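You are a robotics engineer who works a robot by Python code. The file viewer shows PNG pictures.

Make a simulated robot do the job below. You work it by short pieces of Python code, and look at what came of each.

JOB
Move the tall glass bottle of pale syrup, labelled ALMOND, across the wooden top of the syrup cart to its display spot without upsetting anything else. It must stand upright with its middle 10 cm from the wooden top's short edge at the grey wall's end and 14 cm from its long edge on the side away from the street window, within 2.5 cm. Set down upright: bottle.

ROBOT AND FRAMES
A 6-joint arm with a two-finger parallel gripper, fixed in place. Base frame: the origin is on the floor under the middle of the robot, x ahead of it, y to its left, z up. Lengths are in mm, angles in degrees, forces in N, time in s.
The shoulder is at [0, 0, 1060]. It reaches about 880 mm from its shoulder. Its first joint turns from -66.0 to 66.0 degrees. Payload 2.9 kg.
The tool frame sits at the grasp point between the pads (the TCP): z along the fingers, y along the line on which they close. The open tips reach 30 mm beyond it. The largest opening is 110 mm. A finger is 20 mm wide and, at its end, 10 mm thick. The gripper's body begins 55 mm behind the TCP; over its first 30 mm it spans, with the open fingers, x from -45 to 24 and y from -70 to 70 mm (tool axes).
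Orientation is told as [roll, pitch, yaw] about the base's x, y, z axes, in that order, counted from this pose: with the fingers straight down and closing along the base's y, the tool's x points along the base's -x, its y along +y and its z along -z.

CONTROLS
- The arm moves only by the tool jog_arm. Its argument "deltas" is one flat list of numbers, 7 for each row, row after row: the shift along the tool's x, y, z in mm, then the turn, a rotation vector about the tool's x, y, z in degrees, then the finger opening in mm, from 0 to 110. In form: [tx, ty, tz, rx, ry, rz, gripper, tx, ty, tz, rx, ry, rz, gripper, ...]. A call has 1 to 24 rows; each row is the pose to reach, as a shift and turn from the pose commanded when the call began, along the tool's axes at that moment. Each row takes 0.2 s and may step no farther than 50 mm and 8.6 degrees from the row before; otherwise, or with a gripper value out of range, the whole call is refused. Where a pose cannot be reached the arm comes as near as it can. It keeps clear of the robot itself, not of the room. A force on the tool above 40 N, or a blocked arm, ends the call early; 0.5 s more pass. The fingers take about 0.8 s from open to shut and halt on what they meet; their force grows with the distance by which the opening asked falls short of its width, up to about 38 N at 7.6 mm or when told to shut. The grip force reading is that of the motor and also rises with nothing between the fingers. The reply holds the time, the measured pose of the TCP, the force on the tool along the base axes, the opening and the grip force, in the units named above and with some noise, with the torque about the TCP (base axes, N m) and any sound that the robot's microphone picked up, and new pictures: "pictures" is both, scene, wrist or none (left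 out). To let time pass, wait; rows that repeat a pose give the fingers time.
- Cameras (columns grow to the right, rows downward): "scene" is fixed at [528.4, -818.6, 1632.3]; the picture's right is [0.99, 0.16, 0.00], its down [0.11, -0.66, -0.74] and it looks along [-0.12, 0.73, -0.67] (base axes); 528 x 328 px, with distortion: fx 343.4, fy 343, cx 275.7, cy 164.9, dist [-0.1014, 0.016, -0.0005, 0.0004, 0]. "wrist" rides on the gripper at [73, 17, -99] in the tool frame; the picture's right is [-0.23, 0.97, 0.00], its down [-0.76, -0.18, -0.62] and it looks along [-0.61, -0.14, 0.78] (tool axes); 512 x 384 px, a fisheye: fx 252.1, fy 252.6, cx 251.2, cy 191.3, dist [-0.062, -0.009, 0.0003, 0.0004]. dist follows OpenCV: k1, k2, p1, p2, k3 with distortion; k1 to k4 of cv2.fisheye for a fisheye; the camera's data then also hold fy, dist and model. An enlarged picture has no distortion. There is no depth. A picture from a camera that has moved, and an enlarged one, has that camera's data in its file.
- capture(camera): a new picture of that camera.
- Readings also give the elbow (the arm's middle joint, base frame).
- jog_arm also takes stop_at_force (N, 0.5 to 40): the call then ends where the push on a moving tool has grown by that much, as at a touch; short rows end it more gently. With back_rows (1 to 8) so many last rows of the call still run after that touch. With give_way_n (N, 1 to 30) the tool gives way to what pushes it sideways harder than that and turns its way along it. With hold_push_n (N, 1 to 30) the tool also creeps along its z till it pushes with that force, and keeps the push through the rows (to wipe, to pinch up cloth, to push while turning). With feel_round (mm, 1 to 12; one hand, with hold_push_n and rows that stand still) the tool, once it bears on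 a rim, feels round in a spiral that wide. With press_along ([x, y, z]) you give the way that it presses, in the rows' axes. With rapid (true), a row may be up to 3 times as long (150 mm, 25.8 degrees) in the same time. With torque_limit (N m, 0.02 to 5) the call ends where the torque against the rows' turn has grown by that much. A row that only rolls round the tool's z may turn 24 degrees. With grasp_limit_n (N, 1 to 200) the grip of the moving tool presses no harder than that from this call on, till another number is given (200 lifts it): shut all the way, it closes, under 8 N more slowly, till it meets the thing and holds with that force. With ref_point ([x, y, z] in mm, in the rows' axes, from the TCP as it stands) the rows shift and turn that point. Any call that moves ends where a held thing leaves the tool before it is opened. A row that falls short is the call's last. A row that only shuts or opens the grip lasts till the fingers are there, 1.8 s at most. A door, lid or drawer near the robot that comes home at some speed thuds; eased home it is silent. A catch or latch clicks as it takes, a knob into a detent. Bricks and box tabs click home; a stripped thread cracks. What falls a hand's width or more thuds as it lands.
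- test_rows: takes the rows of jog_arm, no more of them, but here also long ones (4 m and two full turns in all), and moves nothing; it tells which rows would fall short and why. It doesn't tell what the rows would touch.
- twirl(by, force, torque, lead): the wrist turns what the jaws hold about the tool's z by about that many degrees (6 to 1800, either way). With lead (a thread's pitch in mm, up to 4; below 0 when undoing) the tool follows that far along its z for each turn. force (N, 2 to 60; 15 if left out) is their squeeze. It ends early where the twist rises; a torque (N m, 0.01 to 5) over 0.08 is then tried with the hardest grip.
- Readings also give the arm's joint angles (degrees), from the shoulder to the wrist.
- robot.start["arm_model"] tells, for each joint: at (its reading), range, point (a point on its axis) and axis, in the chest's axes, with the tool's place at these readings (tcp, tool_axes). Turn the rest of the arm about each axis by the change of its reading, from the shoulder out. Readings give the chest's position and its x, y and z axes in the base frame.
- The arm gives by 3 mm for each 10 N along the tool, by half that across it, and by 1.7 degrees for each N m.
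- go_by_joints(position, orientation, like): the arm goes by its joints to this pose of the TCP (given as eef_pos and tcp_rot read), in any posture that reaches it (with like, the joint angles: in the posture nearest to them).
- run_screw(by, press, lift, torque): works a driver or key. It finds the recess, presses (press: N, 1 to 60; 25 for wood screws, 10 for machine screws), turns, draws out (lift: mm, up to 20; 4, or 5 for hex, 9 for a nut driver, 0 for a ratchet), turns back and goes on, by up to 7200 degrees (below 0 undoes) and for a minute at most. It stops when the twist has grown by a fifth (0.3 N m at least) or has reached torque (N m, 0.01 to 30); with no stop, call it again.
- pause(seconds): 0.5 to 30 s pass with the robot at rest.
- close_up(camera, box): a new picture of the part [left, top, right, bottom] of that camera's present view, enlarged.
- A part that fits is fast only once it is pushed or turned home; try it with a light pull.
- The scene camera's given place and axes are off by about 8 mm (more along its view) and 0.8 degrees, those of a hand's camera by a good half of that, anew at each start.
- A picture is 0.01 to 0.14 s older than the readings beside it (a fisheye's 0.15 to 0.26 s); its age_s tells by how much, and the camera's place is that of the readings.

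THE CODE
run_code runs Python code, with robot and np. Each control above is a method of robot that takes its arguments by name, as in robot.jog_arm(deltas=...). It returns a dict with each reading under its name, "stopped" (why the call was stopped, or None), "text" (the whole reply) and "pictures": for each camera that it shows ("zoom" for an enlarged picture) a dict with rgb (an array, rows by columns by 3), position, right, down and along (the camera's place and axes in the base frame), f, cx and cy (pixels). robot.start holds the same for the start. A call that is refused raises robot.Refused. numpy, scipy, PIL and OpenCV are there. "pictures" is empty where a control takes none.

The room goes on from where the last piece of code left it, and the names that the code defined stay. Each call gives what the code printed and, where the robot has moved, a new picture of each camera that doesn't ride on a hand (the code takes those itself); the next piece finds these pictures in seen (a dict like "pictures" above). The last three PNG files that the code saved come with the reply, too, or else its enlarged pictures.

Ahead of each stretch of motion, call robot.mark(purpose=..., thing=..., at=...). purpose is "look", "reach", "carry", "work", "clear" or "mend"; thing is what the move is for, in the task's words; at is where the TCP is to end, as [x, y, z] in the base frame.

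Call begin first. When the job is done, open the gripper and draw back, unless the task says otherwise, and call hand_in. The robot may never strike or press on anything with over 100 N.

Request:
begin()

```text
The code runs in /workdir/runs/start0.
t: 0.0
eef_pos: [352.3, -162.5, 1269.1]
tcp_rot: [0.0, 0.0, 0.0]
force: [-0.1, 0.8, -0.2]
moment: [-0.02, 0.07, -0.02]
finger_gap: 109.9
grip_force: 0.0
joint angles: [24.7, 7.6, 0.0, 78.6, -0.5, 93.8, -24.2]
elbow: [68.2, -33.6, 1422.4]
chest position: [0.5, 0.5, 1060.2]
chest axes: [[1.0, 0.0, 0.0], [0.0, 1.0, 0.0], [0.0, 0.0, 1.0]]
at 0 s; pictures: scene
```

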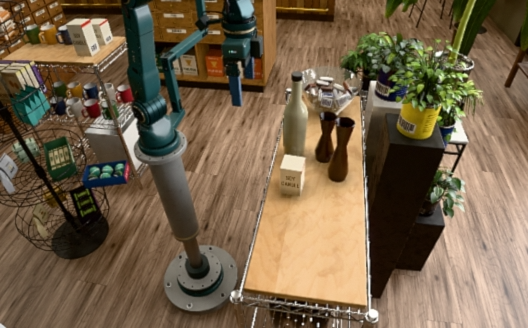

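```python
from PIL import Image
print(robot.start.keys())
print(robot.start['arm_model'])
def save(p,name,scale=1):
    im=Image.fromarray(p['rgb'])
    if scale!=1: im=im.resize((int(im.width*scale),int(im.height*scale)),Image.LANCZOS)
    im.save(name)
r=robot.capture(camera='scene'); sc0=r['pictures']['scene']; save(sc0,'s.png',3)
r=robot.capture(camera='wrist'); w0=r['pictures']['wrist']; save(w0,'w.png',2)
print({k:v for k,v in sc0.items() if k!='rgb'})
print({k:v for k,v in w0.items() if k!='rgb'})
r=robot.close_up(camera='scene',box=[240,55,400,205]); z=r['pictures']['zoom']; save(z,'z.png')
print({k:v for k,v in z.items() if k!='rgb'}, z['rgb'].shape)
```

```text
dict_keys(['stopped', 'text', 't', 'eef_pos', 'tcp_rot', 'force', 'moment', 'finger_gap', 'grip_force', 'joint angles', 'elbow', 'chest position', 'chest axes', 'pictures', 'arm_model'])
{'at': [24.68, 7.63, 0.0, 78.58, -0.47, 93.78, -24.21], 'range': [[-64.0, 64.0], [-84.0, 118.0], [0.0, 0.0], [2.0, 147.0], [-84.0, 84.0], [-115.0, 115.0], [-172.0, 172.0]], 'point': [[0.0, 0.0, -119.0], [0.0, 0.0, 0.0], [13.3, -6.1, 109.2], [70.5, -32.4, 360.1], [297.4, -136.7, 405.8], [352.6, -161.5, 409.8], [352.6, -161.5, 343.8]], 'axis': [[0.0, 0.0, -1.0], [0.4176, 0.9087, 0.0], [0.0, 0.0, 0.0], [0.4176, 0.9087, 0.0], [0.06, -0.0276, -0.9978], [0.4101, 0.912, -0.0005], [-0.0001, -0.0006, -1.0]], 'slides': [False, False, False, False, False, False, False], 'tcp': [352.6, -161.6, 208.8], 'tool_axes': [[-1.0, 0.0, 0.0001], [0.0, 1.0, -0.0006], [-0.0001, -0.0006, -1.0]]}
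{'position': array([ 528.4, -818.6, 1632.3]), 'right': array([0.9869, 0.1612, 0.    ]), 'down': array([ 0.1078, -0.6599, -0.7436]), 'along': array([-0.1199,  0.7339, -0.6686]), 'f': 343.4, 'cx': 275.7, 'cy': 164.9, 'fy': 343.0, 'dist': array([-0.1014,  0.016 , -0.0005,  0.0004,  0.    ]), 'model': 'radial', 'age_s': 0.105}
{'position': array([ 278.8, -144.5, 1367.2]), 'right': array([ 2.273e-01,  9.739e-01, -6.000e-04]), 'down': array([ 0.7619, -0.1774,  0.6231]), 'along': array([ 0.6067, -0.142 , -0.7822]), 'f': 252.1, 'cx': 251.2, 'cy': 191.3, 'fy': 252.6, 'dist': array([-0.062 , -0.009 ,  0.0003,  0.0004]), 'model': 'fisheye', 'age_s': 0.219}
{'position': array([ 528.4, -818.6, 1632.3]), 'right': array([0.9869, 0.1612, 0.    ]), 'down': array([ 0.1078, -0.6599, -0.7436]), 'along': array([-0.1199,  0.7339, -0.6686]), 'f': 735.3, 'cx': 166.4, 'cy': 241.0, 'age_s': 0.105} (328, 528, 3)
at 0 s; pictures: s.png, w.png, z.png
```

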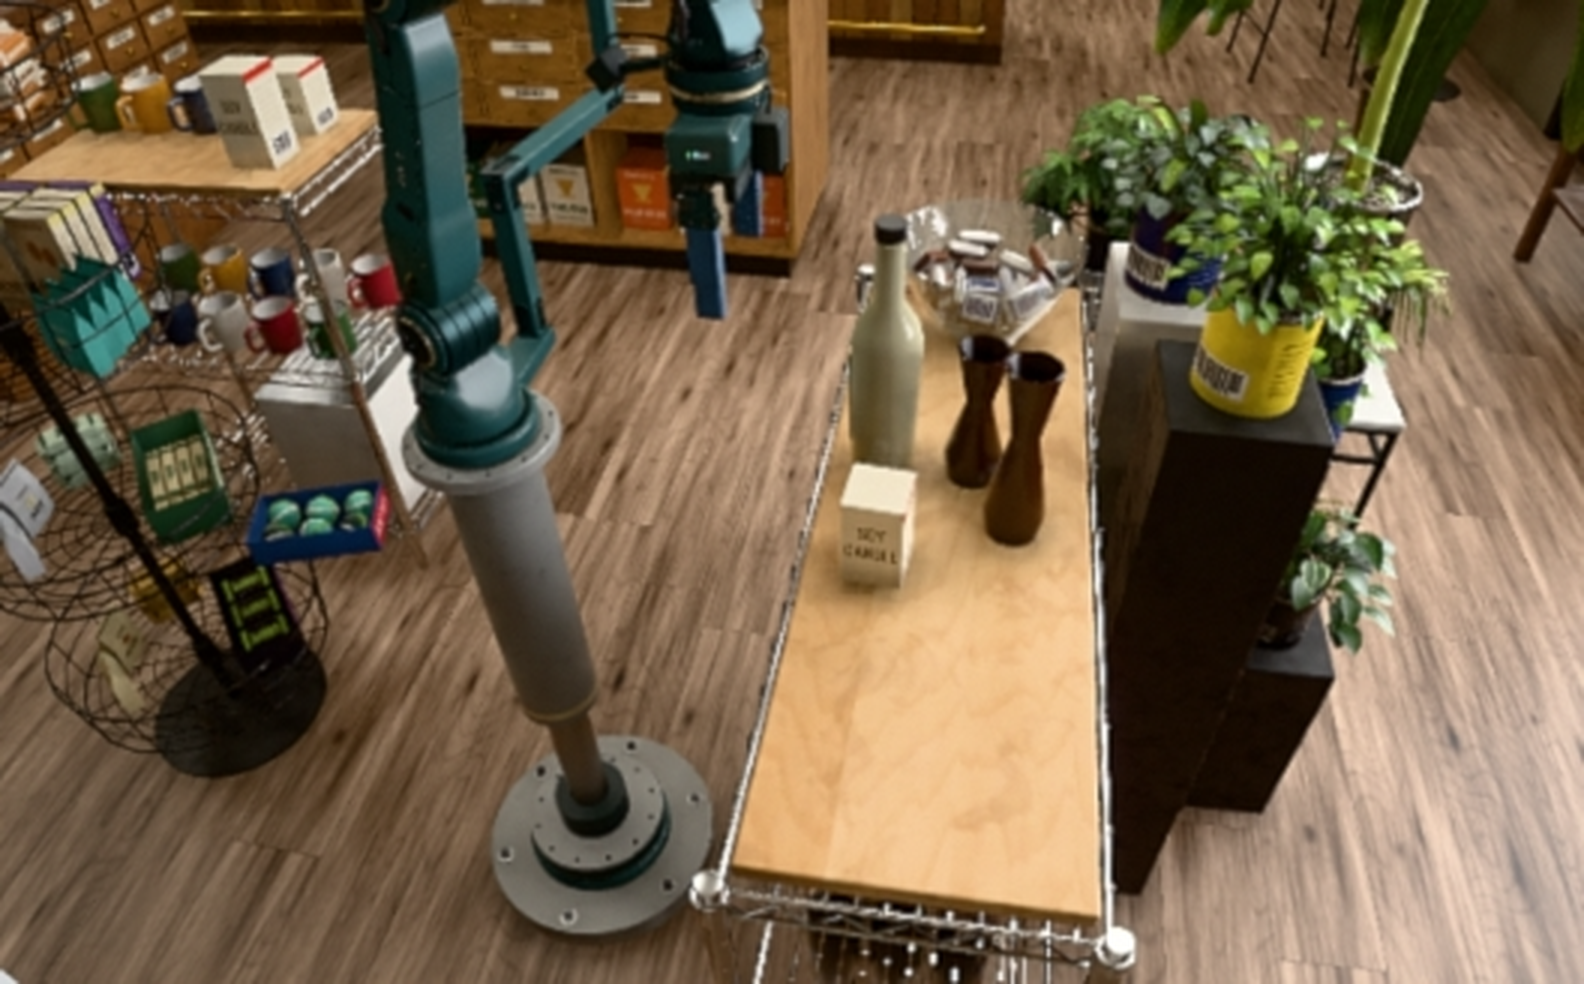

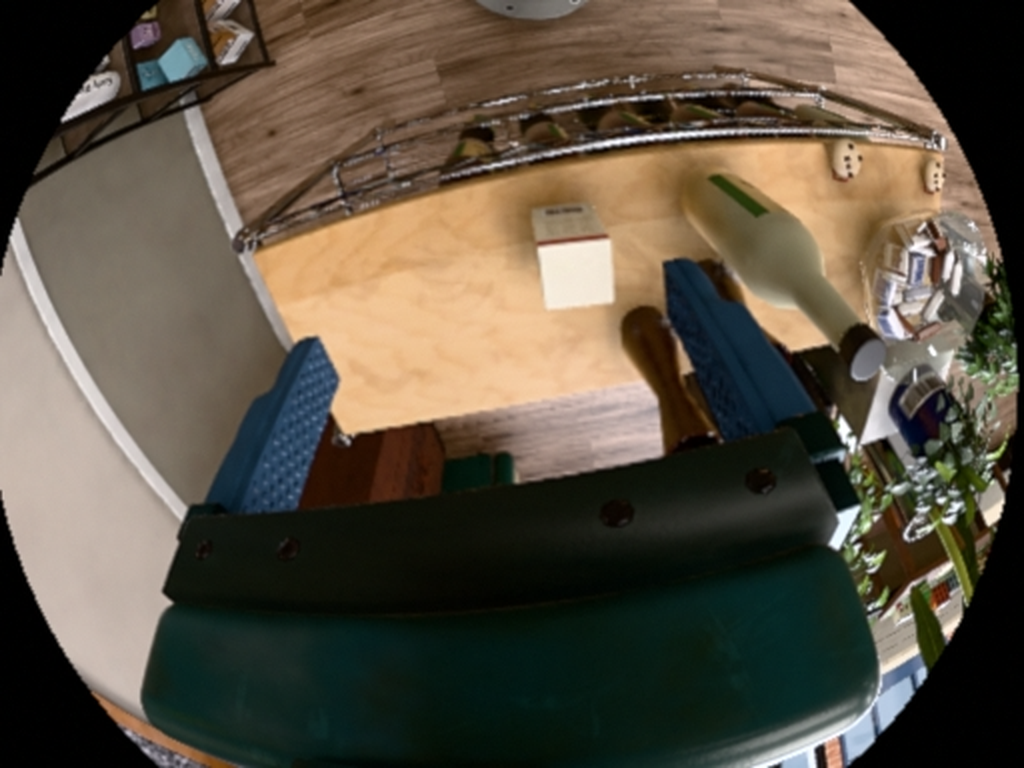

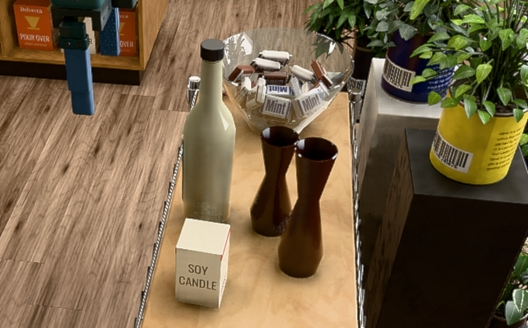

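```python
r=robot.close_up(camera='wrist',box=[390,280,490,384]); z1=r['pictures']['zoom']; save(z1,'z1.png',2)
print({k:v for k,v in z1.items() if k!='rgb'}, z1['rgb'].shape)
r=robot.close_up(camera='wrist',box=[320,60,480,200]); z2=r['pictures']['zoom']; save(z2,'z2.png',2)
print({k:v for k,v in z2.items() if k!='rgb'}, z2['rgb'].shape)
r=robot.close_up(camera='wrist',box=[90,80,270,240]); z3=r['pictures']['zoom']; save(z3,'z3.png',2)
print({k:v for k,v in z3.items() if k!='rgb'}, z3['rgb'].shape)
```

```text
{'position': array([ 278.8, -144.5, 1367.2]), 'right': array([ 2.273e-01,  9.739e-01, -6.000e-04]), 'down': array([ 0.7619, -0.1774,  0.6231]), 'along': array([ 0.6067, -0.142 , -0.7822]), 'f': 298.4, 'cx': -128.2, 'cy': -128.2, 'age_s': 0.219} (512, 512, 3)
{'position': array([ 278.8, -144.5, 1367.2]), 'right': array([ 2.273e-01,  9.739e-01, -6.000e-04]), 'down': array([ 0.7619, -0.1774,  0.6231]), 'along': array([ 0.6067, -0.142 , -0.7822]), 'f': 232.7, 'cx': 12.8, 'cy': 498.8, 'age_s': 0.219} (512, 512, 3)
{'position': array([ 278.8, -144.5, 1367.2]), 'right': array([ 2.273e-01,  9.739e-01, -6.000e-04]), 'down': array([ 0.7619, -0.1774,  0.6231]), 'along': array([ 0.6067, -0.142 , -0.7822]), 'f': 538.1, 'cx': 468.1, 'cy': 353.0, 'age_s': 0.219} (512, 512, 3)
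at 0 s; pictures: z1.png, z2.png, z3.png
```

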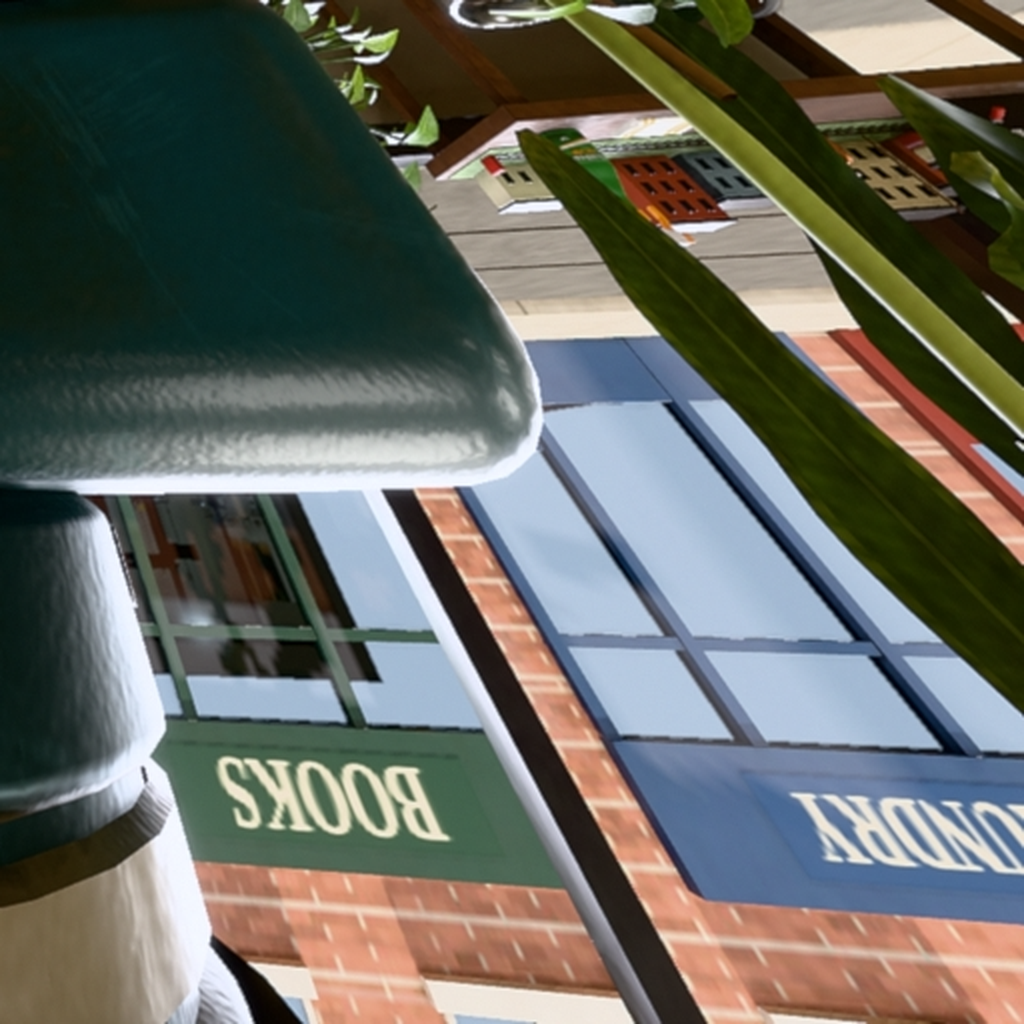

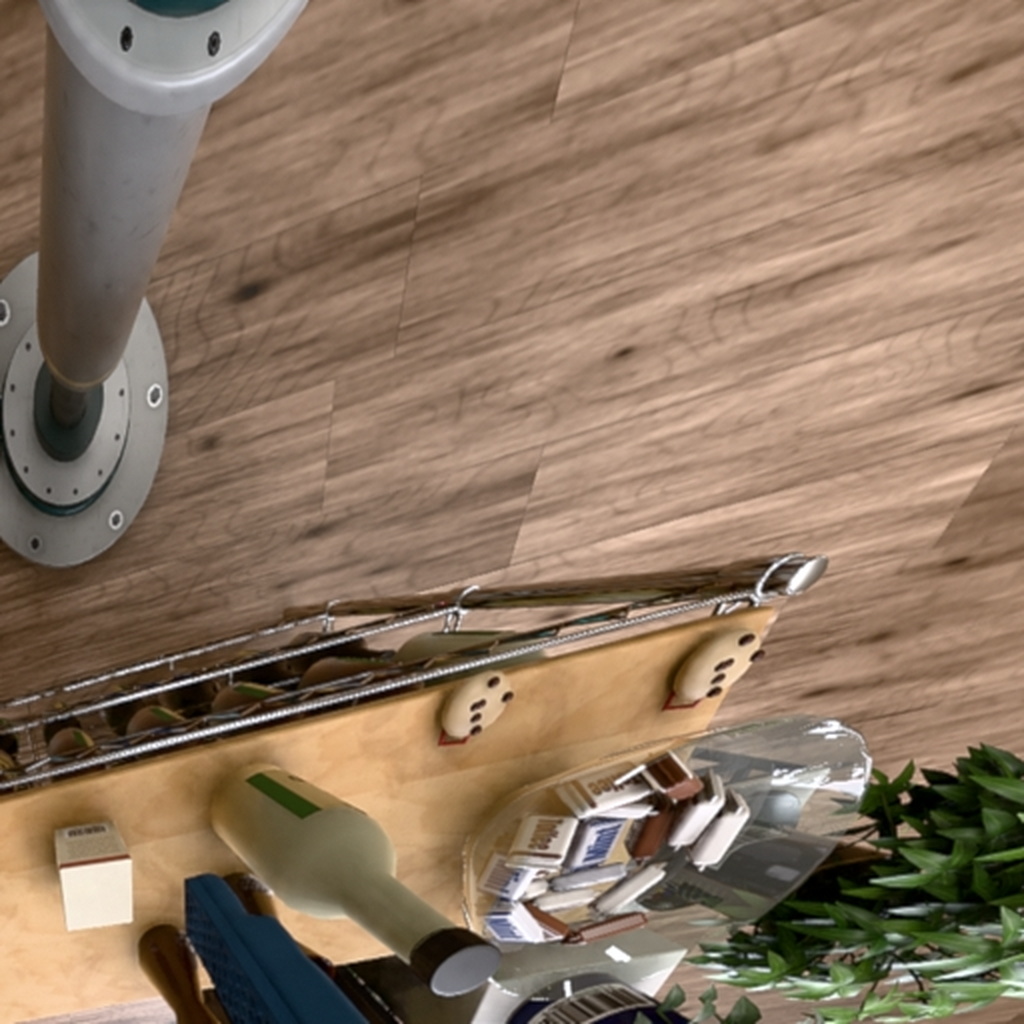

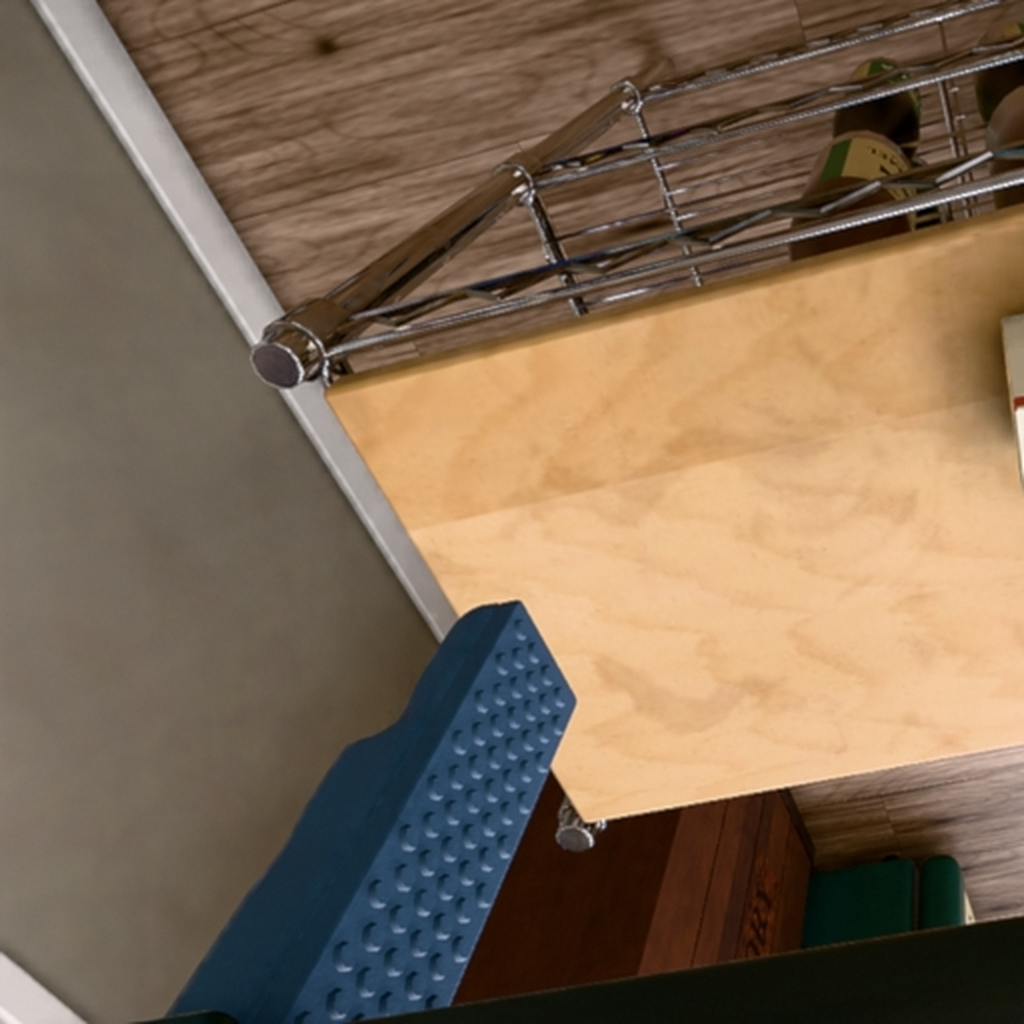

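```python
def cu(cam,box,name,s=2):
    z=robot.close_up(camera=cam,box=box)['pictures']['zoom']; save(z,name,s)
    print(name,z['f'],z['cx'],z['cy'],z['rgb'].shape); return z
s1=cu('scene',[228,240,388,328],'s1.png')
s2=cu('scene',[255,62,345,122],'s2.png')
s3=cu('scene',[255,115,385,200],'s3.png')
```

```text
s1.png 1096.8 156.5 -226.8 (328, 528, 3)
s2.png 1838.3 132.2 558.5 (328, 528, 3)
s3.png 1308.6 92.6 192.7 (328, 528, 3)
at 0 s; pictures: s1.png, s2.png, s3.png
```

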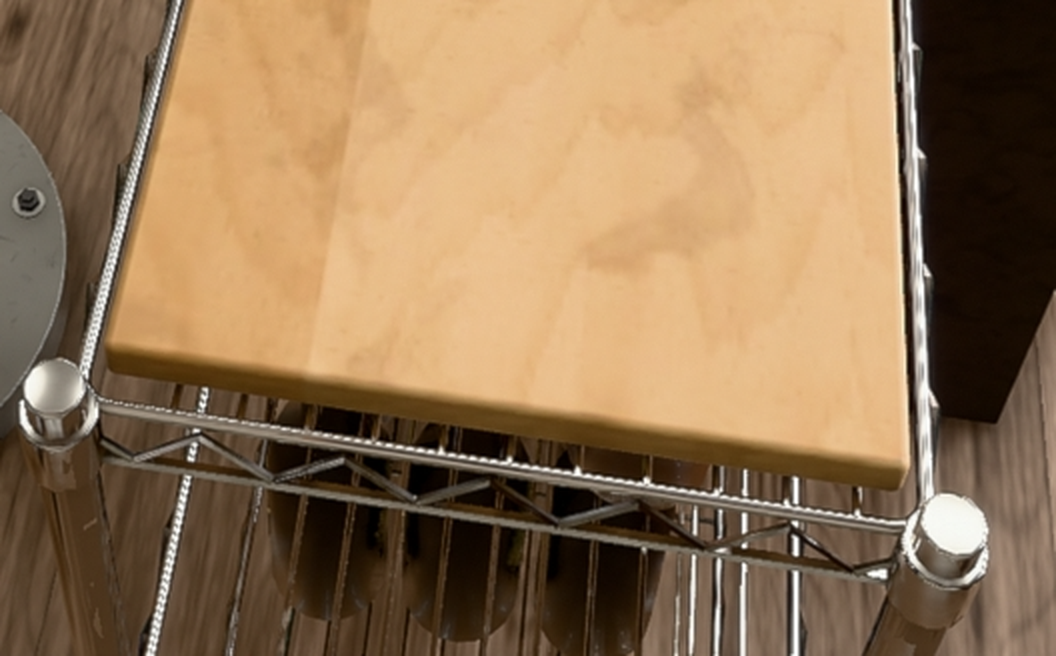

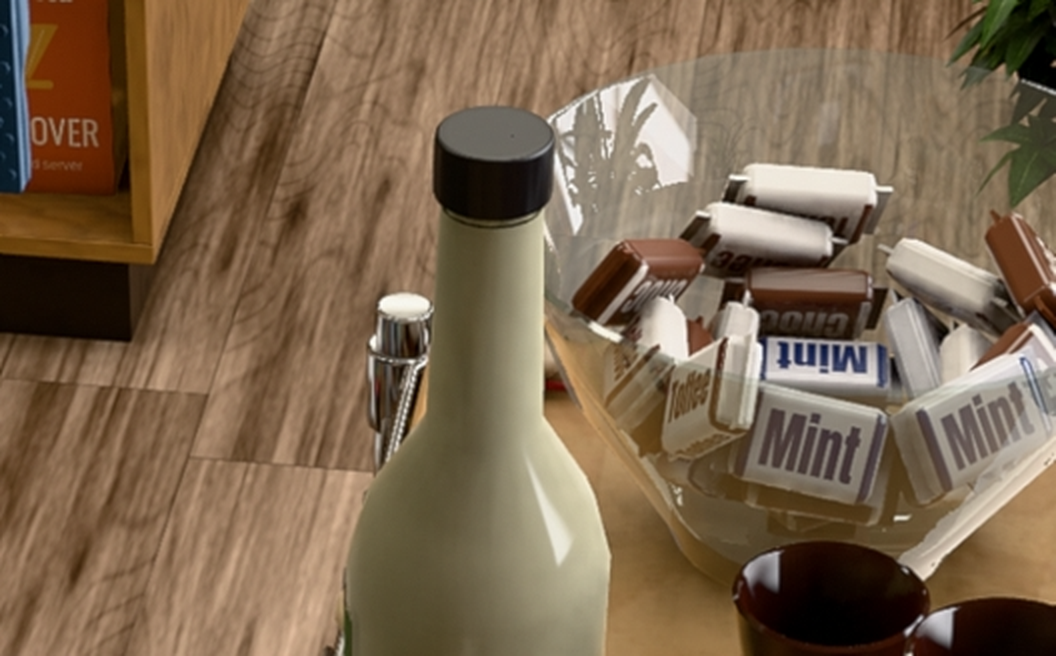

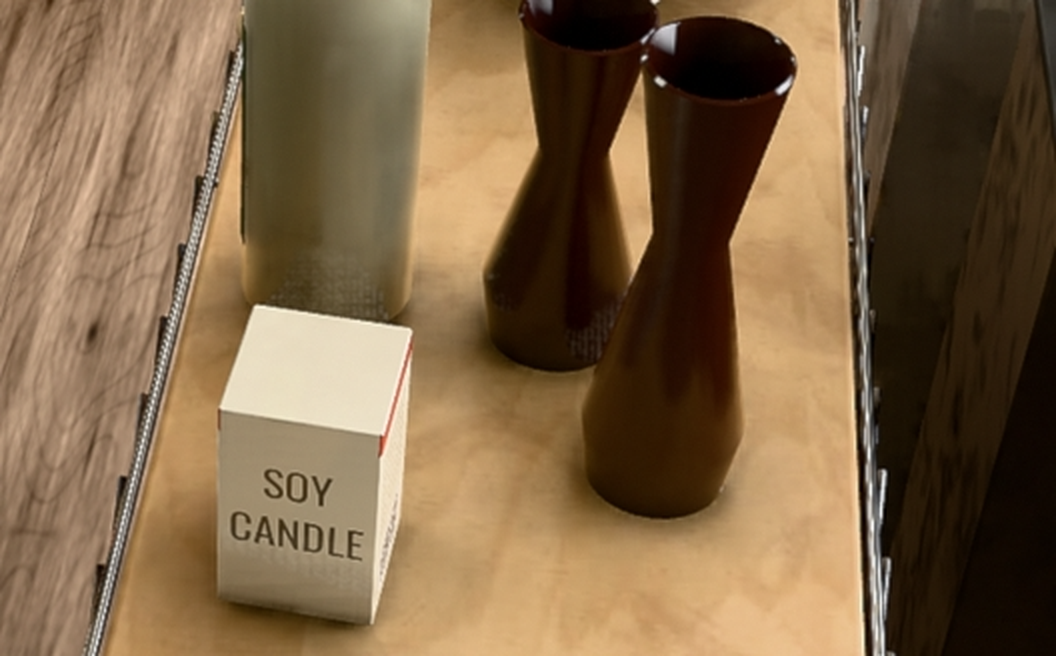

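```python
import cv2
def ray(p,u,v,s=1):
    u=(u+0.5)/s-0.5; v=(v+0.5)/s-0.5
    if 'dist' in p:
        K=np.array([[p['f'],0,p['cx']],[0,p['fy'],p['cy']],[0,0,1]])
        pt=np.array([[[u,v]]],float)
        xy=(cv2.fisheye.undistortPoints(pt,K,p['dist']) if p['model']=='fisheye' else cv2.undistortPoints(pt,K,p['dist']))[0,0]
    else: xy=[(u-p['cx'])/p['f'],(v-p['cy'])/p['f']]
    d=p['right']*xy[0]+p['down']*xy[1]+p['along']
    return np.array(p['position'],float),d/np.linalg.norm(d)
def tri(*rs):
    A=np.zeros((3,3));b=np.zeros(3)
    for o,d in rs:
        M=np.eye(3)-np.outer(d,d);A+=M;b+=M@o
    x=np.linalg.solve(A,b)
    return x.round(1),[round(float(np.linalg.norm(np.cross(x-o,d))),1) for o,d in rs]
def onz(r,z):
    o,d=r; return (o+d*(z-o[2])/d[2]).round(1)
def proj(p,X,s=1):
    X=np.atleast_2d(np.array(X,float))-p['position']
    c=np.stack([X@p['right'],X@p['down'],X@p['along']],1)
    if 'dist' in p:
        K=np.array([[p['f'],0,p['cx']],[0,p['fy'],p['cy']],[0,0,1]])
        if p['model']=='fisheye': uv=cv2.fisheye.projectPoints(c[None],np.zeros(3),np.zeros(3),K,p['dist'])[0][0]
        else: uv=cv2.projectPoints(c,np.zeros(3),np.zeros(3),K,p['dist'])[0][:,0]
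    else: uv=c[:,:2]/c[:,2:]*p['f']+[p['cx'],p['cy']]
    return (uv+0.5)*s-0.5
print('cornerA',tri(ray(s1,105,347,2),ray(z3,325,393,2)))
print('cornerB',tri(ray(s1,908,468,2),ray(z3,585,822,2)))
print('postA',tri(ray(s1,53,386,2),ray(z3,277,364,2)))
print('postB',tri(ray(s1,953,524,2),ray(z3,574,837,2)))
print('postC',tri(ray(s2,404,305,2),ray(z2,808,574,2)))
print('cap',tri(ray(s2,495,134,2),ray(z2,466,970,2)))
print('box',tri(ray(s3,256,306,2),ray(z2,131,857,2)),tri(ray(s3,411,329,2),ray(z2,132,922,2)),tri(ray(s3,383,436,2),ray(z2,68,929,2)),tri(ray(s3,220,409,2),ray(z2,58,869,2)))
z4=cu('wrist',[335,75,400,125],'z4.png')
z5=cu('wrist',[380,120,450,195],'z5.png')
```

```text
cornerA (array([ 397.2, -450.6,  910.7]), [2.9, 2.9])
cornerB (array([ 670.4, -450.4,  910.9]), [0.2, 0.2])
postA (array([ 381.9, -465.9,  907.1]), [2.7, 2.7])
postB (array([ 685. , -465.2,  906.5]), [0.1, 0.1])
postC (array([378.2, 395. , 934.6]), [7.2, 7.2])
cap (array([ 446.4,   26.3, 1196. ]), [5.0, 5.0])
box (array([ 434.9,  -96.2, 1015.7]), [1.6, 1.6]) (array([ 492.2, -100.6, 1016.3]), [1.5, 1.5]) (array([ 488. , -155.2, 1013.5]), [1.3, 1.3]) (array([ 430.8, -153.6, 1016.5]), [1.2, 1.2])
z4.png 1211.3 -434.2 796.2 (512, 512, 3)
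z5.png 885.2 -507.2 429.2 (512, 512, 3)
at 0 s; pictures: z4.png, z5.png
```

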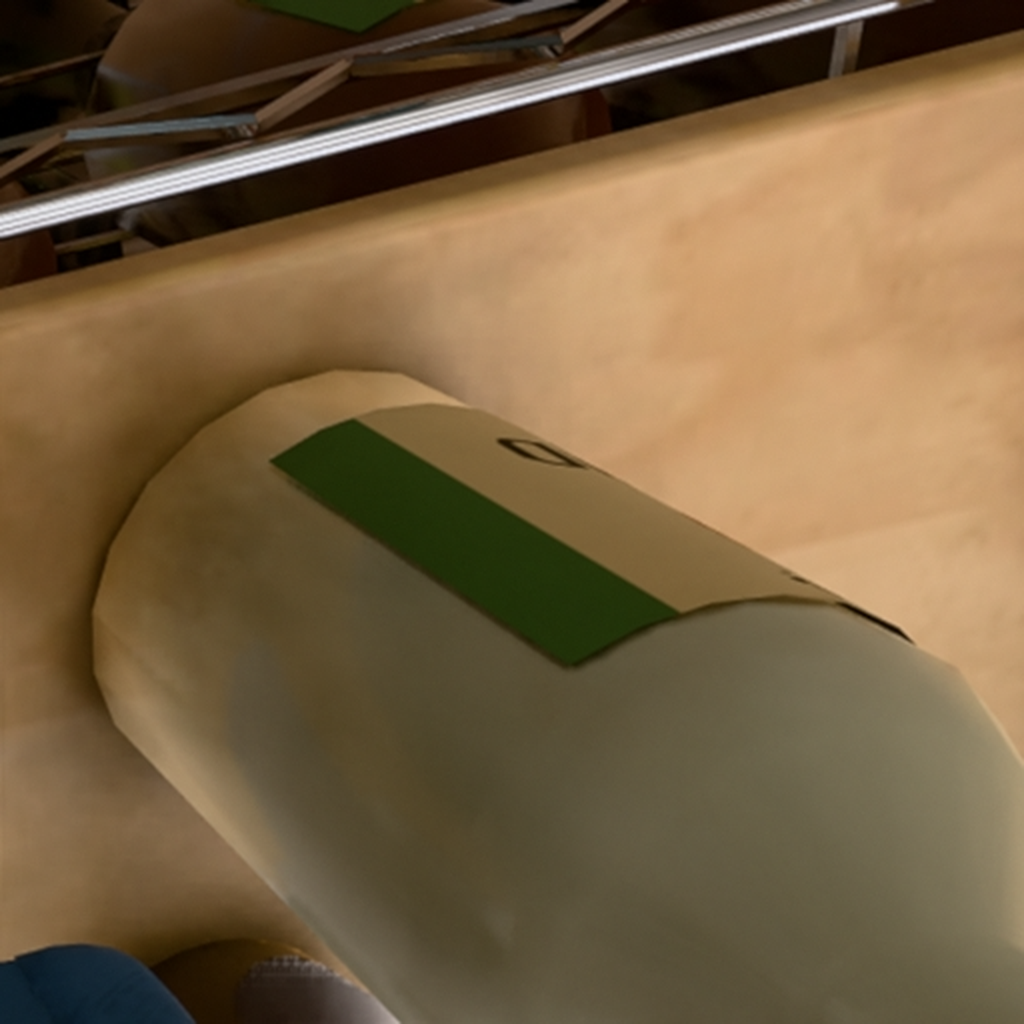

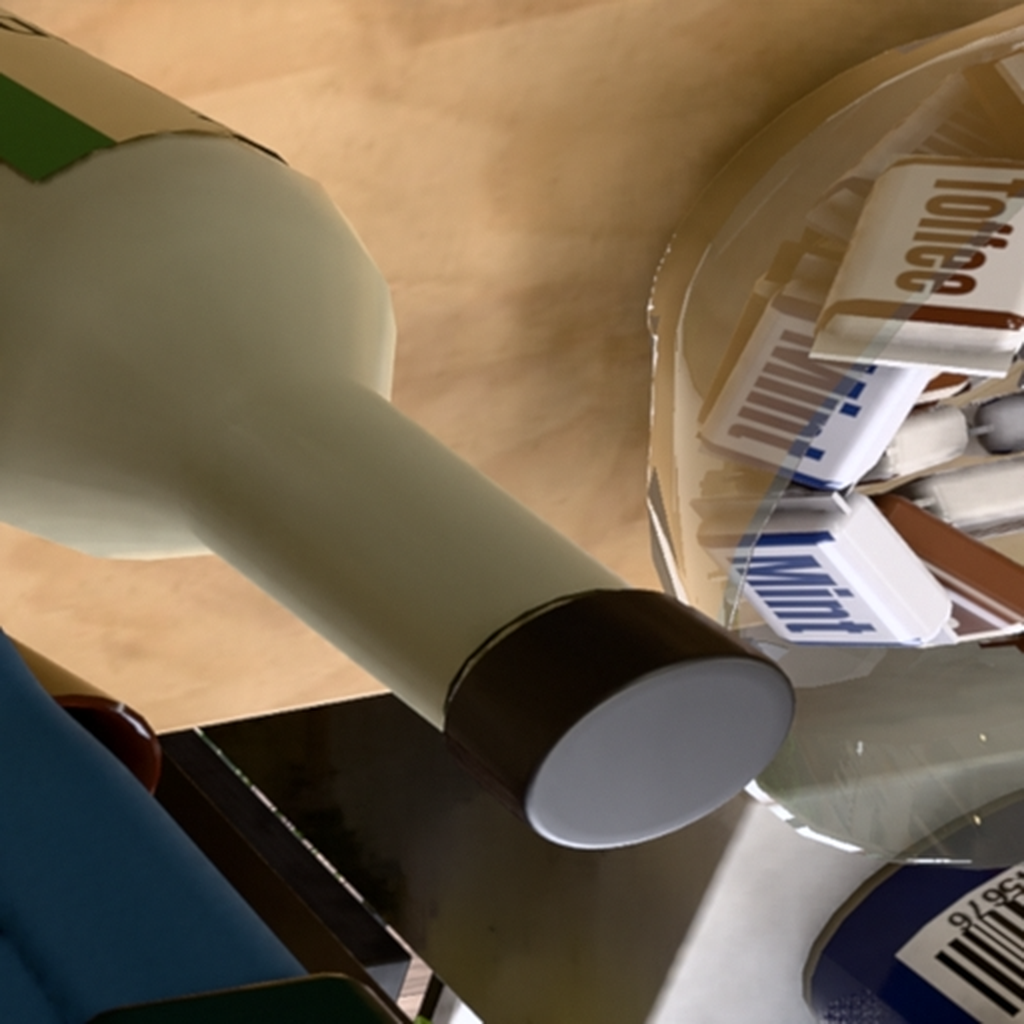

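```python
from scipy.spatial.transform import Rotation as Ro, Slerp
print('cap',tri(ray(s2,495,134,2),ray(z5,660,753,2)))
capS=onz(ray(s2,495,134,2),1196); print(capS, onz(ray(z5,660,753,2),1196))
def prof(p,u,v,ax,s=2):
    o,d=ray(p,u,v,s); t=((ax[:2]-o[:2])@d[:2])/(d[:2]@d[:2]); X=o+t*d
    return round(X[2],1), round(float(np.linalg.norm(X[:2]-ax[:2])),1)
for uv in [(435,134),(555,136),(434,190),(552,192),(439,215),(546,215),(433,300),(544,300),(426,415),(544,415),(366,495),(594,490),(348,560),(610,560)]:
    print(uv,prof(s2,*uv,capS))
for uv in [(245,290),(412,295),(430,5)]: print(uv,prof(s3,*uv,capS))
v1=onz(ray(s3,655,475,2),910); v2=onz(ray(s3,553,330,2),910); print(v1,v2,prof(s3,720,60,v1),prof(s3,590,12,v2),prof(s3,583,415,v1),prof(s3,484,280,v2))
R0=np.diag([-1.,1,-1])
def RR(roll,pitch,yaw): return Ro.from_euler('xyz',[roll,pitch,yaw],degrees=True).as_matrix()@R0
cmdP=np.array([352.6,-161.9,1269.0]); cmdR=RR(0,0,0)
def rows(poses):
    out=[]
    for P,R,g in poses:
        out+=list(cmdR.T@(np.array(P)-cmdP))+list(Ro.from_matrix(cmdR.T@R).as_rotvec(degrees=True))+[g]
    return [float(x) for x in out]
Rg=RR(0,-58,3); G=np.array([446,26,1152.]); Rp=RR(0,-58,-23)
T=np.array([537,-350,1152.])
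print(robot.test_rows(deltas=rows([(G-90*Rg[:,2],Rg,80),(G,Rg,80),(G+[0,0,150],Rg,80),([446,-200,1302],RR(0,-58,-12),80),(T+[0,0,80],Rp,80),(T,Rp,80),(T-120*Rp[:,2],Rp,80)]))['text'])
```

```text
cap (array([ 446.4,   26.2, 1196.1]), [5.0, 5.0])
[ 447.6   36.5 1196. ] [ 440.8   20.3 1196. ]
(435, 134) (np.float64(1195.6), 15.1)
(555, 136) (np.float64(1196.1), 15.1)
(434, 190) (np.float64(1180.1), 14.9)
(552, 192) (np.float64(1180.6), 15.2)
(439, 215) (np.float64(1173.1), 13.4)
(546, 215) (np.float64(1174.1), 14.0)
(433, 300) (np.float64(1148.6), 14.2)
(544, 300) (np.float64(1149.7), 14.7)
(426, 415) (np.float64(1114.1), 15.0)
(544, 415) (np.float64(1115.4), 16.5)
(366, 495) (np.float64(1088.9), 30.6)
(594, 490) (np.float64(1093.2), 31.1)
(348, 560) (np.float64(1068.0), 35.2)
(610, 560) (np.float64(1071.3), 36.8)
(245, 290) (np.float64(916.0), 32.8)
(412, 295) (np.float64(917.6), 38.3)
(430, 5) (np.float64(1064.0), 36.8)
[591.6 -48.  910. ] [546.4  34.2 910. ] (np.float64(1109.4), 1.3) (np.float64(1070.1), 0.9) (np.float64(936.6), 31.2) (np.float64(933.7), 30.9)
would fall short: row 1, 2, 3, 4, 5, 6, 7 (row 1: the arm can't take that pose from this posture; short by 192.0 mm and 57.0 degrees; another posture of the arm reaches the last pose)
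at 0 s; pictures: scene
```

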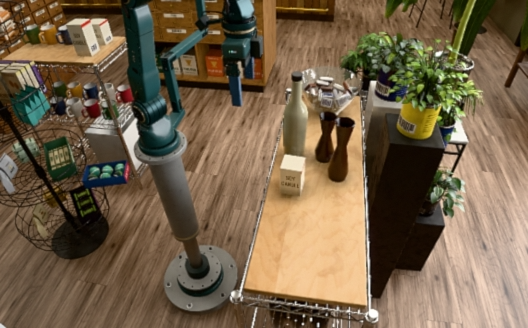

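```python
from scipy.optimize import least_squares
am=robot.start['arm_model']; q0=np.array(am['at']); CH=np.array([0,0,1060.])
def fk(q,full=False):
    R=np.eye(3); t=np.zeros(3); pts=[]
    for i in range(7):
        a=np.array(am['axis'][i]); p=np.array(am['point'][i]); pts.append(R@p+t+CH)
        if np.linalg.norm(a)<.5: continue
        Ri=Ro.from_rotvec(a/np.linalg.norm(a)*np.radians(q[i]-q0[i])).as_matrix()
        t=t+R@(p-Ri@p); R=R@Ri
    P=R@np.array(am['tcp'])+t+CH; Rt=R@np.array(am['tool_axes']).T
    Rt=Ro.from_matrix(Rt).as_matrix()
    return (P,Rt,pts) if full else (P,Rt)
def ik(P,R,qi):
    def f(q):
        p,r=fk(q); return np.r_[p-P,5*Ro.from_matrix(r.T@R).as_rotvec(degrees=True),q[2]]
    s=least_squares(f,qi); return s.x,round(s.cost,3)
qi=np.array([0,-10,0,130,0,10,0.])
Ppre=G-95*Rg[:,2]
for P,R in [(Ppre,Rg),(G,Rg),(G+[0,0,150],Rg),([446,-200,1302],RR(0,-58,-12)),(T+[0,0,80],Rp),(T,Rp),(T-120*Rp[:,2],Rp)]:
    q,c=ik(np.array(P),R,qi); print(np.round(P),q.round(1),c,fk(q,True)[2][3].round())
qpre,_=ik(Ppre,Rg,qi)
N=14; poses=[]
for k in range(1,N+1):
    s=(1-np.cos(np.pi*k/N))/2; q=q0+s*(qpre-q0); P,R=fk(q); poses.append((P,R,110-30*s)); print(P.round(),(P+30*R[:,2]).round(),q.round(1))
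print(robot.test_rows(deltas=rows(poses))['text'])
```

```text
[ 366.   22. 1202.] [ -4.  -20.3  -0.  135.3   0.9   7.    0.4] 0.0 [-100.   -7. 1414.]
[ 446.   26. 1152.] [ -3.7  -2.7  -0.  130.7   0.6  -6.    0.4] 0.0 [1.200e+01 1.000e+00 1.428e+03]
[ 446.   26. 1302.] [-3.700e+00 -1.040e+01  0.000e+00  1.089e+02  6.000e-01  2.340e+01
  1.000e-01] 0.0 [ -37.   -2. 1426.]
[ 446 -200 1302] [ 34.3  -2.4   0.  101.4 -20.5  23.6  -3.7] 0.0 [  11.   -8. 1428.]
[ 537. -350. 1232.] [ 38.4  22.2  -0.   82.5 -13.7  17.8  -4.1] 0.0 [ 130. -103. 1389.]
[ 537. -350. 1152.] [ 38.4  25.7  -0.   92.2 -13.    4.9  -7.1] 0.0 [ 145. -115. 1378.]
[ 443. -310. 1216.] [ 43.1   8.    0.  105.6 -17.2   9.6  -8. ] 0.0 [  58.  -55. 1420.]
[ 354. -160. 1267.] [ 355. -160. 1237.] [ 24.3   7.3  -0.   79.3  -0.5  92.7 -23.9]
[ 359. -154. 1263.] [ 360. -154. 1233.] [ 23.3   6.2  -0.   81.4  -0.4  89.5 -23. ]
[ 366. -144. 1257.] [ 369. -145. 1227.] [ 21.5   4.6  -0.   84.8  -0.3  84.3 -21.5]
[ 374. -130. 1249.] [ 379. -132. 1219.] [ 19.3   2.4  -0.   89.3  -0.2  77.5 -19.6]
[ 382. -113. 1240.] [ 390. -116. 1211.] [ 16.6  -0.3  -0.   94.6  -0.1  69.2 -17.2]
[ 388.  -94. 1231.] [ 400.  -96. 1204.] [ 1.350e+01 -3.200e+00 -0.000e+00  1.006e+02  1.000e-01  6.010e+01
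 -1.460e+01]
[ 392.  -72. 1224.] [ 406.  -75. 1197.] [ 10.3  -6.3  -0.  106.9   0.2  50.4 -11.9]
[ 393.  -50. 1217.] [ 410.  -53. 1193.] [  7.1  -9.4  -0.  113.2   0.4  40.8  -9.1]
[ 390.  -30. 1212.] [ 410.  -32. 1189.] [  4.1 -12.4  -0.  119.2   0.5  31.6  -6.5]
[ 384.  -12. 1208.] [ 406.  -13. 1188.] [  1.4 -15.   -0.  124.6   0.6  23.4  -4.2]
[ 378.    3. 1205.] [ 401.    3. 1187.] [ -0.9 -17.3  -0.  129.1   0.7  16.5  -2.2]
[ 372.   13. 1204.] [ 396.   14. 1186.] [ -2.6 -18.9  -0.  132.5   0.8  11.3  -0.8]
[ 367.   20. 1203.] [ 392.   21. 1186.] [-3.700e+00 -2.000e+01 -0.000e+00  1.346e+02  9.000e-01  8.100e+00
  1.000e-01]
[ 366.   22. 1202.] [ 391.   23. 1186.] [ -4.  -20.3  -0.  135.3   0.9   7.    0.4]
every row is in reach
at 0 s; pictures: scene
```

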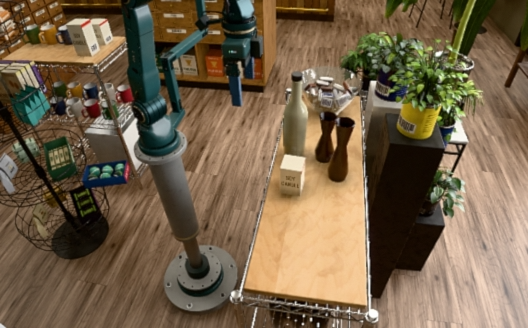

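```python
az=lambda P: np.degrees(np.arctan2(P[1],P[0]))
G=np.array([445,26,1152.]); Rg=RR(0,-58,az(G)); Ppre=G-95*Rg[:,2]
N=14; poses=[]
for k in range(1,N+1):
    s=(1-np.cos(np.pi*k/N))/2
    P=cmdP+s*(Ppre-cmdP)
    R=RR(0,-58*s,az(P))@Ro.from_euler('z',az(cmdP)*(1-s),degrees=True).as_matrix()
    g=110-30*s; poses.append((P,R,g))
    pts=np.array([P+R@[a,sg*(g/2+b),c] for a in(-10,10) for sg in(-1,1) for b in(0,12) for c in (30,0,-50)])
    print(P.round(),round(np.linalg.norm(pts[:,:2]-G[:2],axis=1).min()-15), round(np.degrees(Ro.from_matrix((poses[-2][1] if k>1 else cmdR).T@R).magnitude()),1))
print(robot.test_rows(deltas=rows(poses+[(G-45*Rg[:,2],Rg,80),(G,Rg,80)]))['text'])
```

```text
[ 353. -160. 1268.] 129 0.7
[ 353. -153. 1266.] 124 2.1
[ 354. -142. 1262.] 115 3.5
[ 355. -127. 1256.] 103 4.6
[ 356. -110. 1250.] 89 5.5
[ 357.  -91. 1243.] 74 6.2
[ 359.  -70. 1236.] 59 6.6
[ 360.  -50. 1228.] 48 6.7
[ 361.  -31. 1221.] 42 6.4
[ 362.  -13. 1215.] 40 5.8
[3.63e+02 1.00e+00 1.21e+03] 41 4.9
[ 364.   12. 1206.] 45 3.7
[ 364.   19. 1203.] 48 2.3
[ 365.   21. 1202.] 49 0.8
every row is in reach
at 0 s; pictures: scene
```

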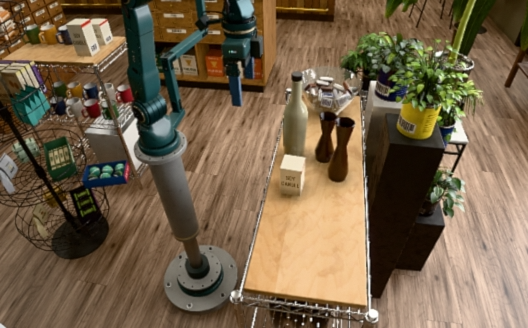

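```python
def go(poses,**kw):
    global cmdP,cmdR
    r=robot.jog_arm(deltas=rows(poses),**kw)
    print(r['text'])
    if r['stopped']: cmdP=np.array(r['eef_pos'],float); cmdR=RR(*r['tcp_rot'])
    else: cmdP=np.array(poses[-1][0],float); cmdR=poses[-1][1]
    return r
robot.mark(purpose='reach',thing='ALMOND syrup bottle',at=[float(x) for x in G])
r=go(poses,pictures='none')
w1=robot.capture(camera='wrist')['pictures']['wrist']; save(w1,'w1.png',2)
print(cmdP)
```

```text
t: 3.6
eef_pos: [365.0, 22.2, 1202.3]
tcp_rot: [0.3, -57.8, 3.0]
force: [-0.7, 0.6, 0.2]
moment: [-0.02, 0.02, -0.04]
finger_gap: 79.9
grip_force: 0.0
joint angles: [-3.4, -20.4, 0.0, 135.2, 0.0, 7.4, 0.2]
elbow: [-100.9, -7.5, 1413.9]
joints allow a turn about the tool's z of: [170.0, -170.0]
chest position: [0.5, 0.5, 1060.2]
chest axes: [[1.0, 0.0, 0.0], [0.0, 1.0, 0.0], [0.0, 0.0, 1.0]]
[ 364.57259185   21.30087053 1202.3423301 ]
at 4 s; pictures: scene, w1.png
```

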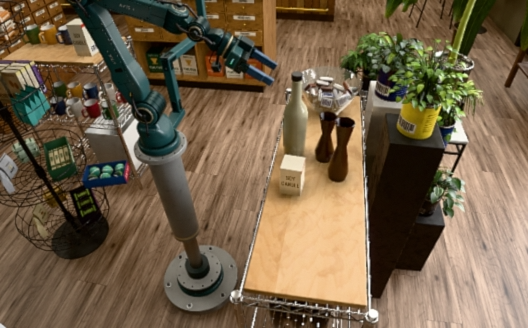

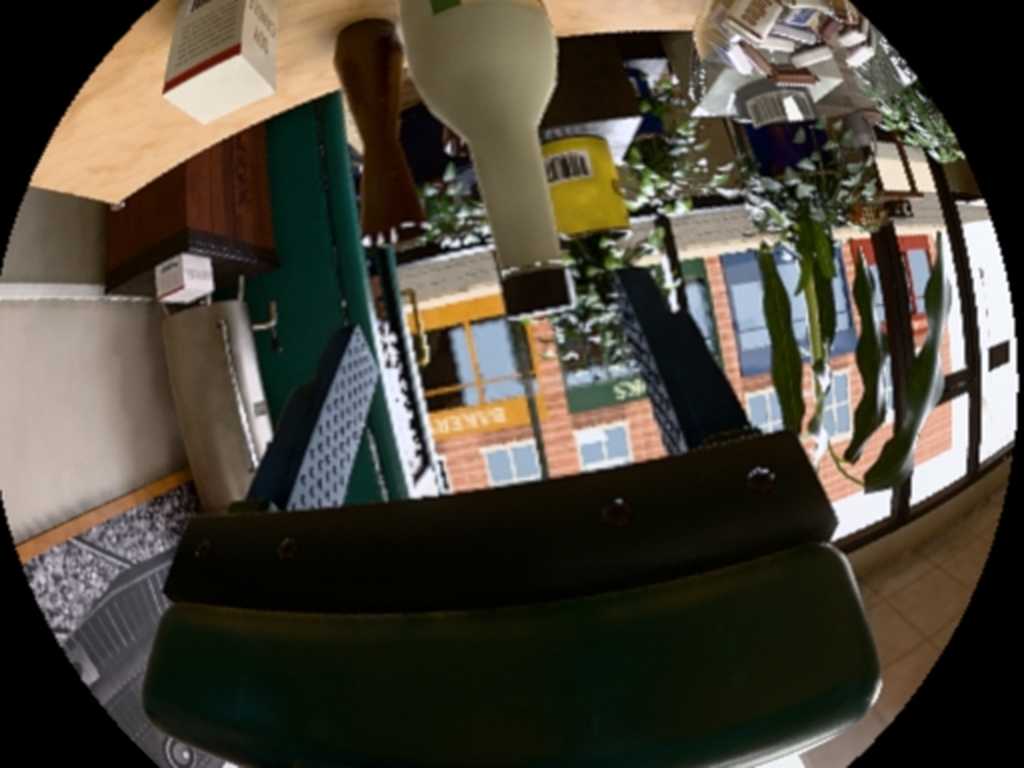

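```python
print({k:v for k,v in w1.items() if k!='rgb'})
y1=cu('wrist',[165,70,335,230],'y1.png')
y2=cu('wrist',[150,0,330,40],'y2.png')
s4=cu('scene',[220,40,320,100],'s4.png')
r1=robot.capture(camera='scene'); print(r1['text'])
```

```text
{'position': array([ 241.6,   32.2, 1193.4]), 'right': array([0.0649, 0.9781, 0.1977]), 'down': array([-0.1105, -0.1899,  0.9755]), 'along': array([ 0.9918, -0.0852,  0.0957]), 'f': 252.1, 'cx': 251.2, 'cy': 191.3, 'fy': 252.6, 'dist': array([-0.062 , -0.009 ,  0.0003,  0.0004]), 'model': 'fisheye', 'age_s': 0.223}
y1.png 649.9 259.9 385.7 (512, 512, 3)
y2.png 488.8 293.6 705.7 (512, 512, 3)
s4.png 1785.4 294.2 663.9 (328, 528, 3)
taken
at 4 s; pictures: y1.png, y2.png, s4.png
```

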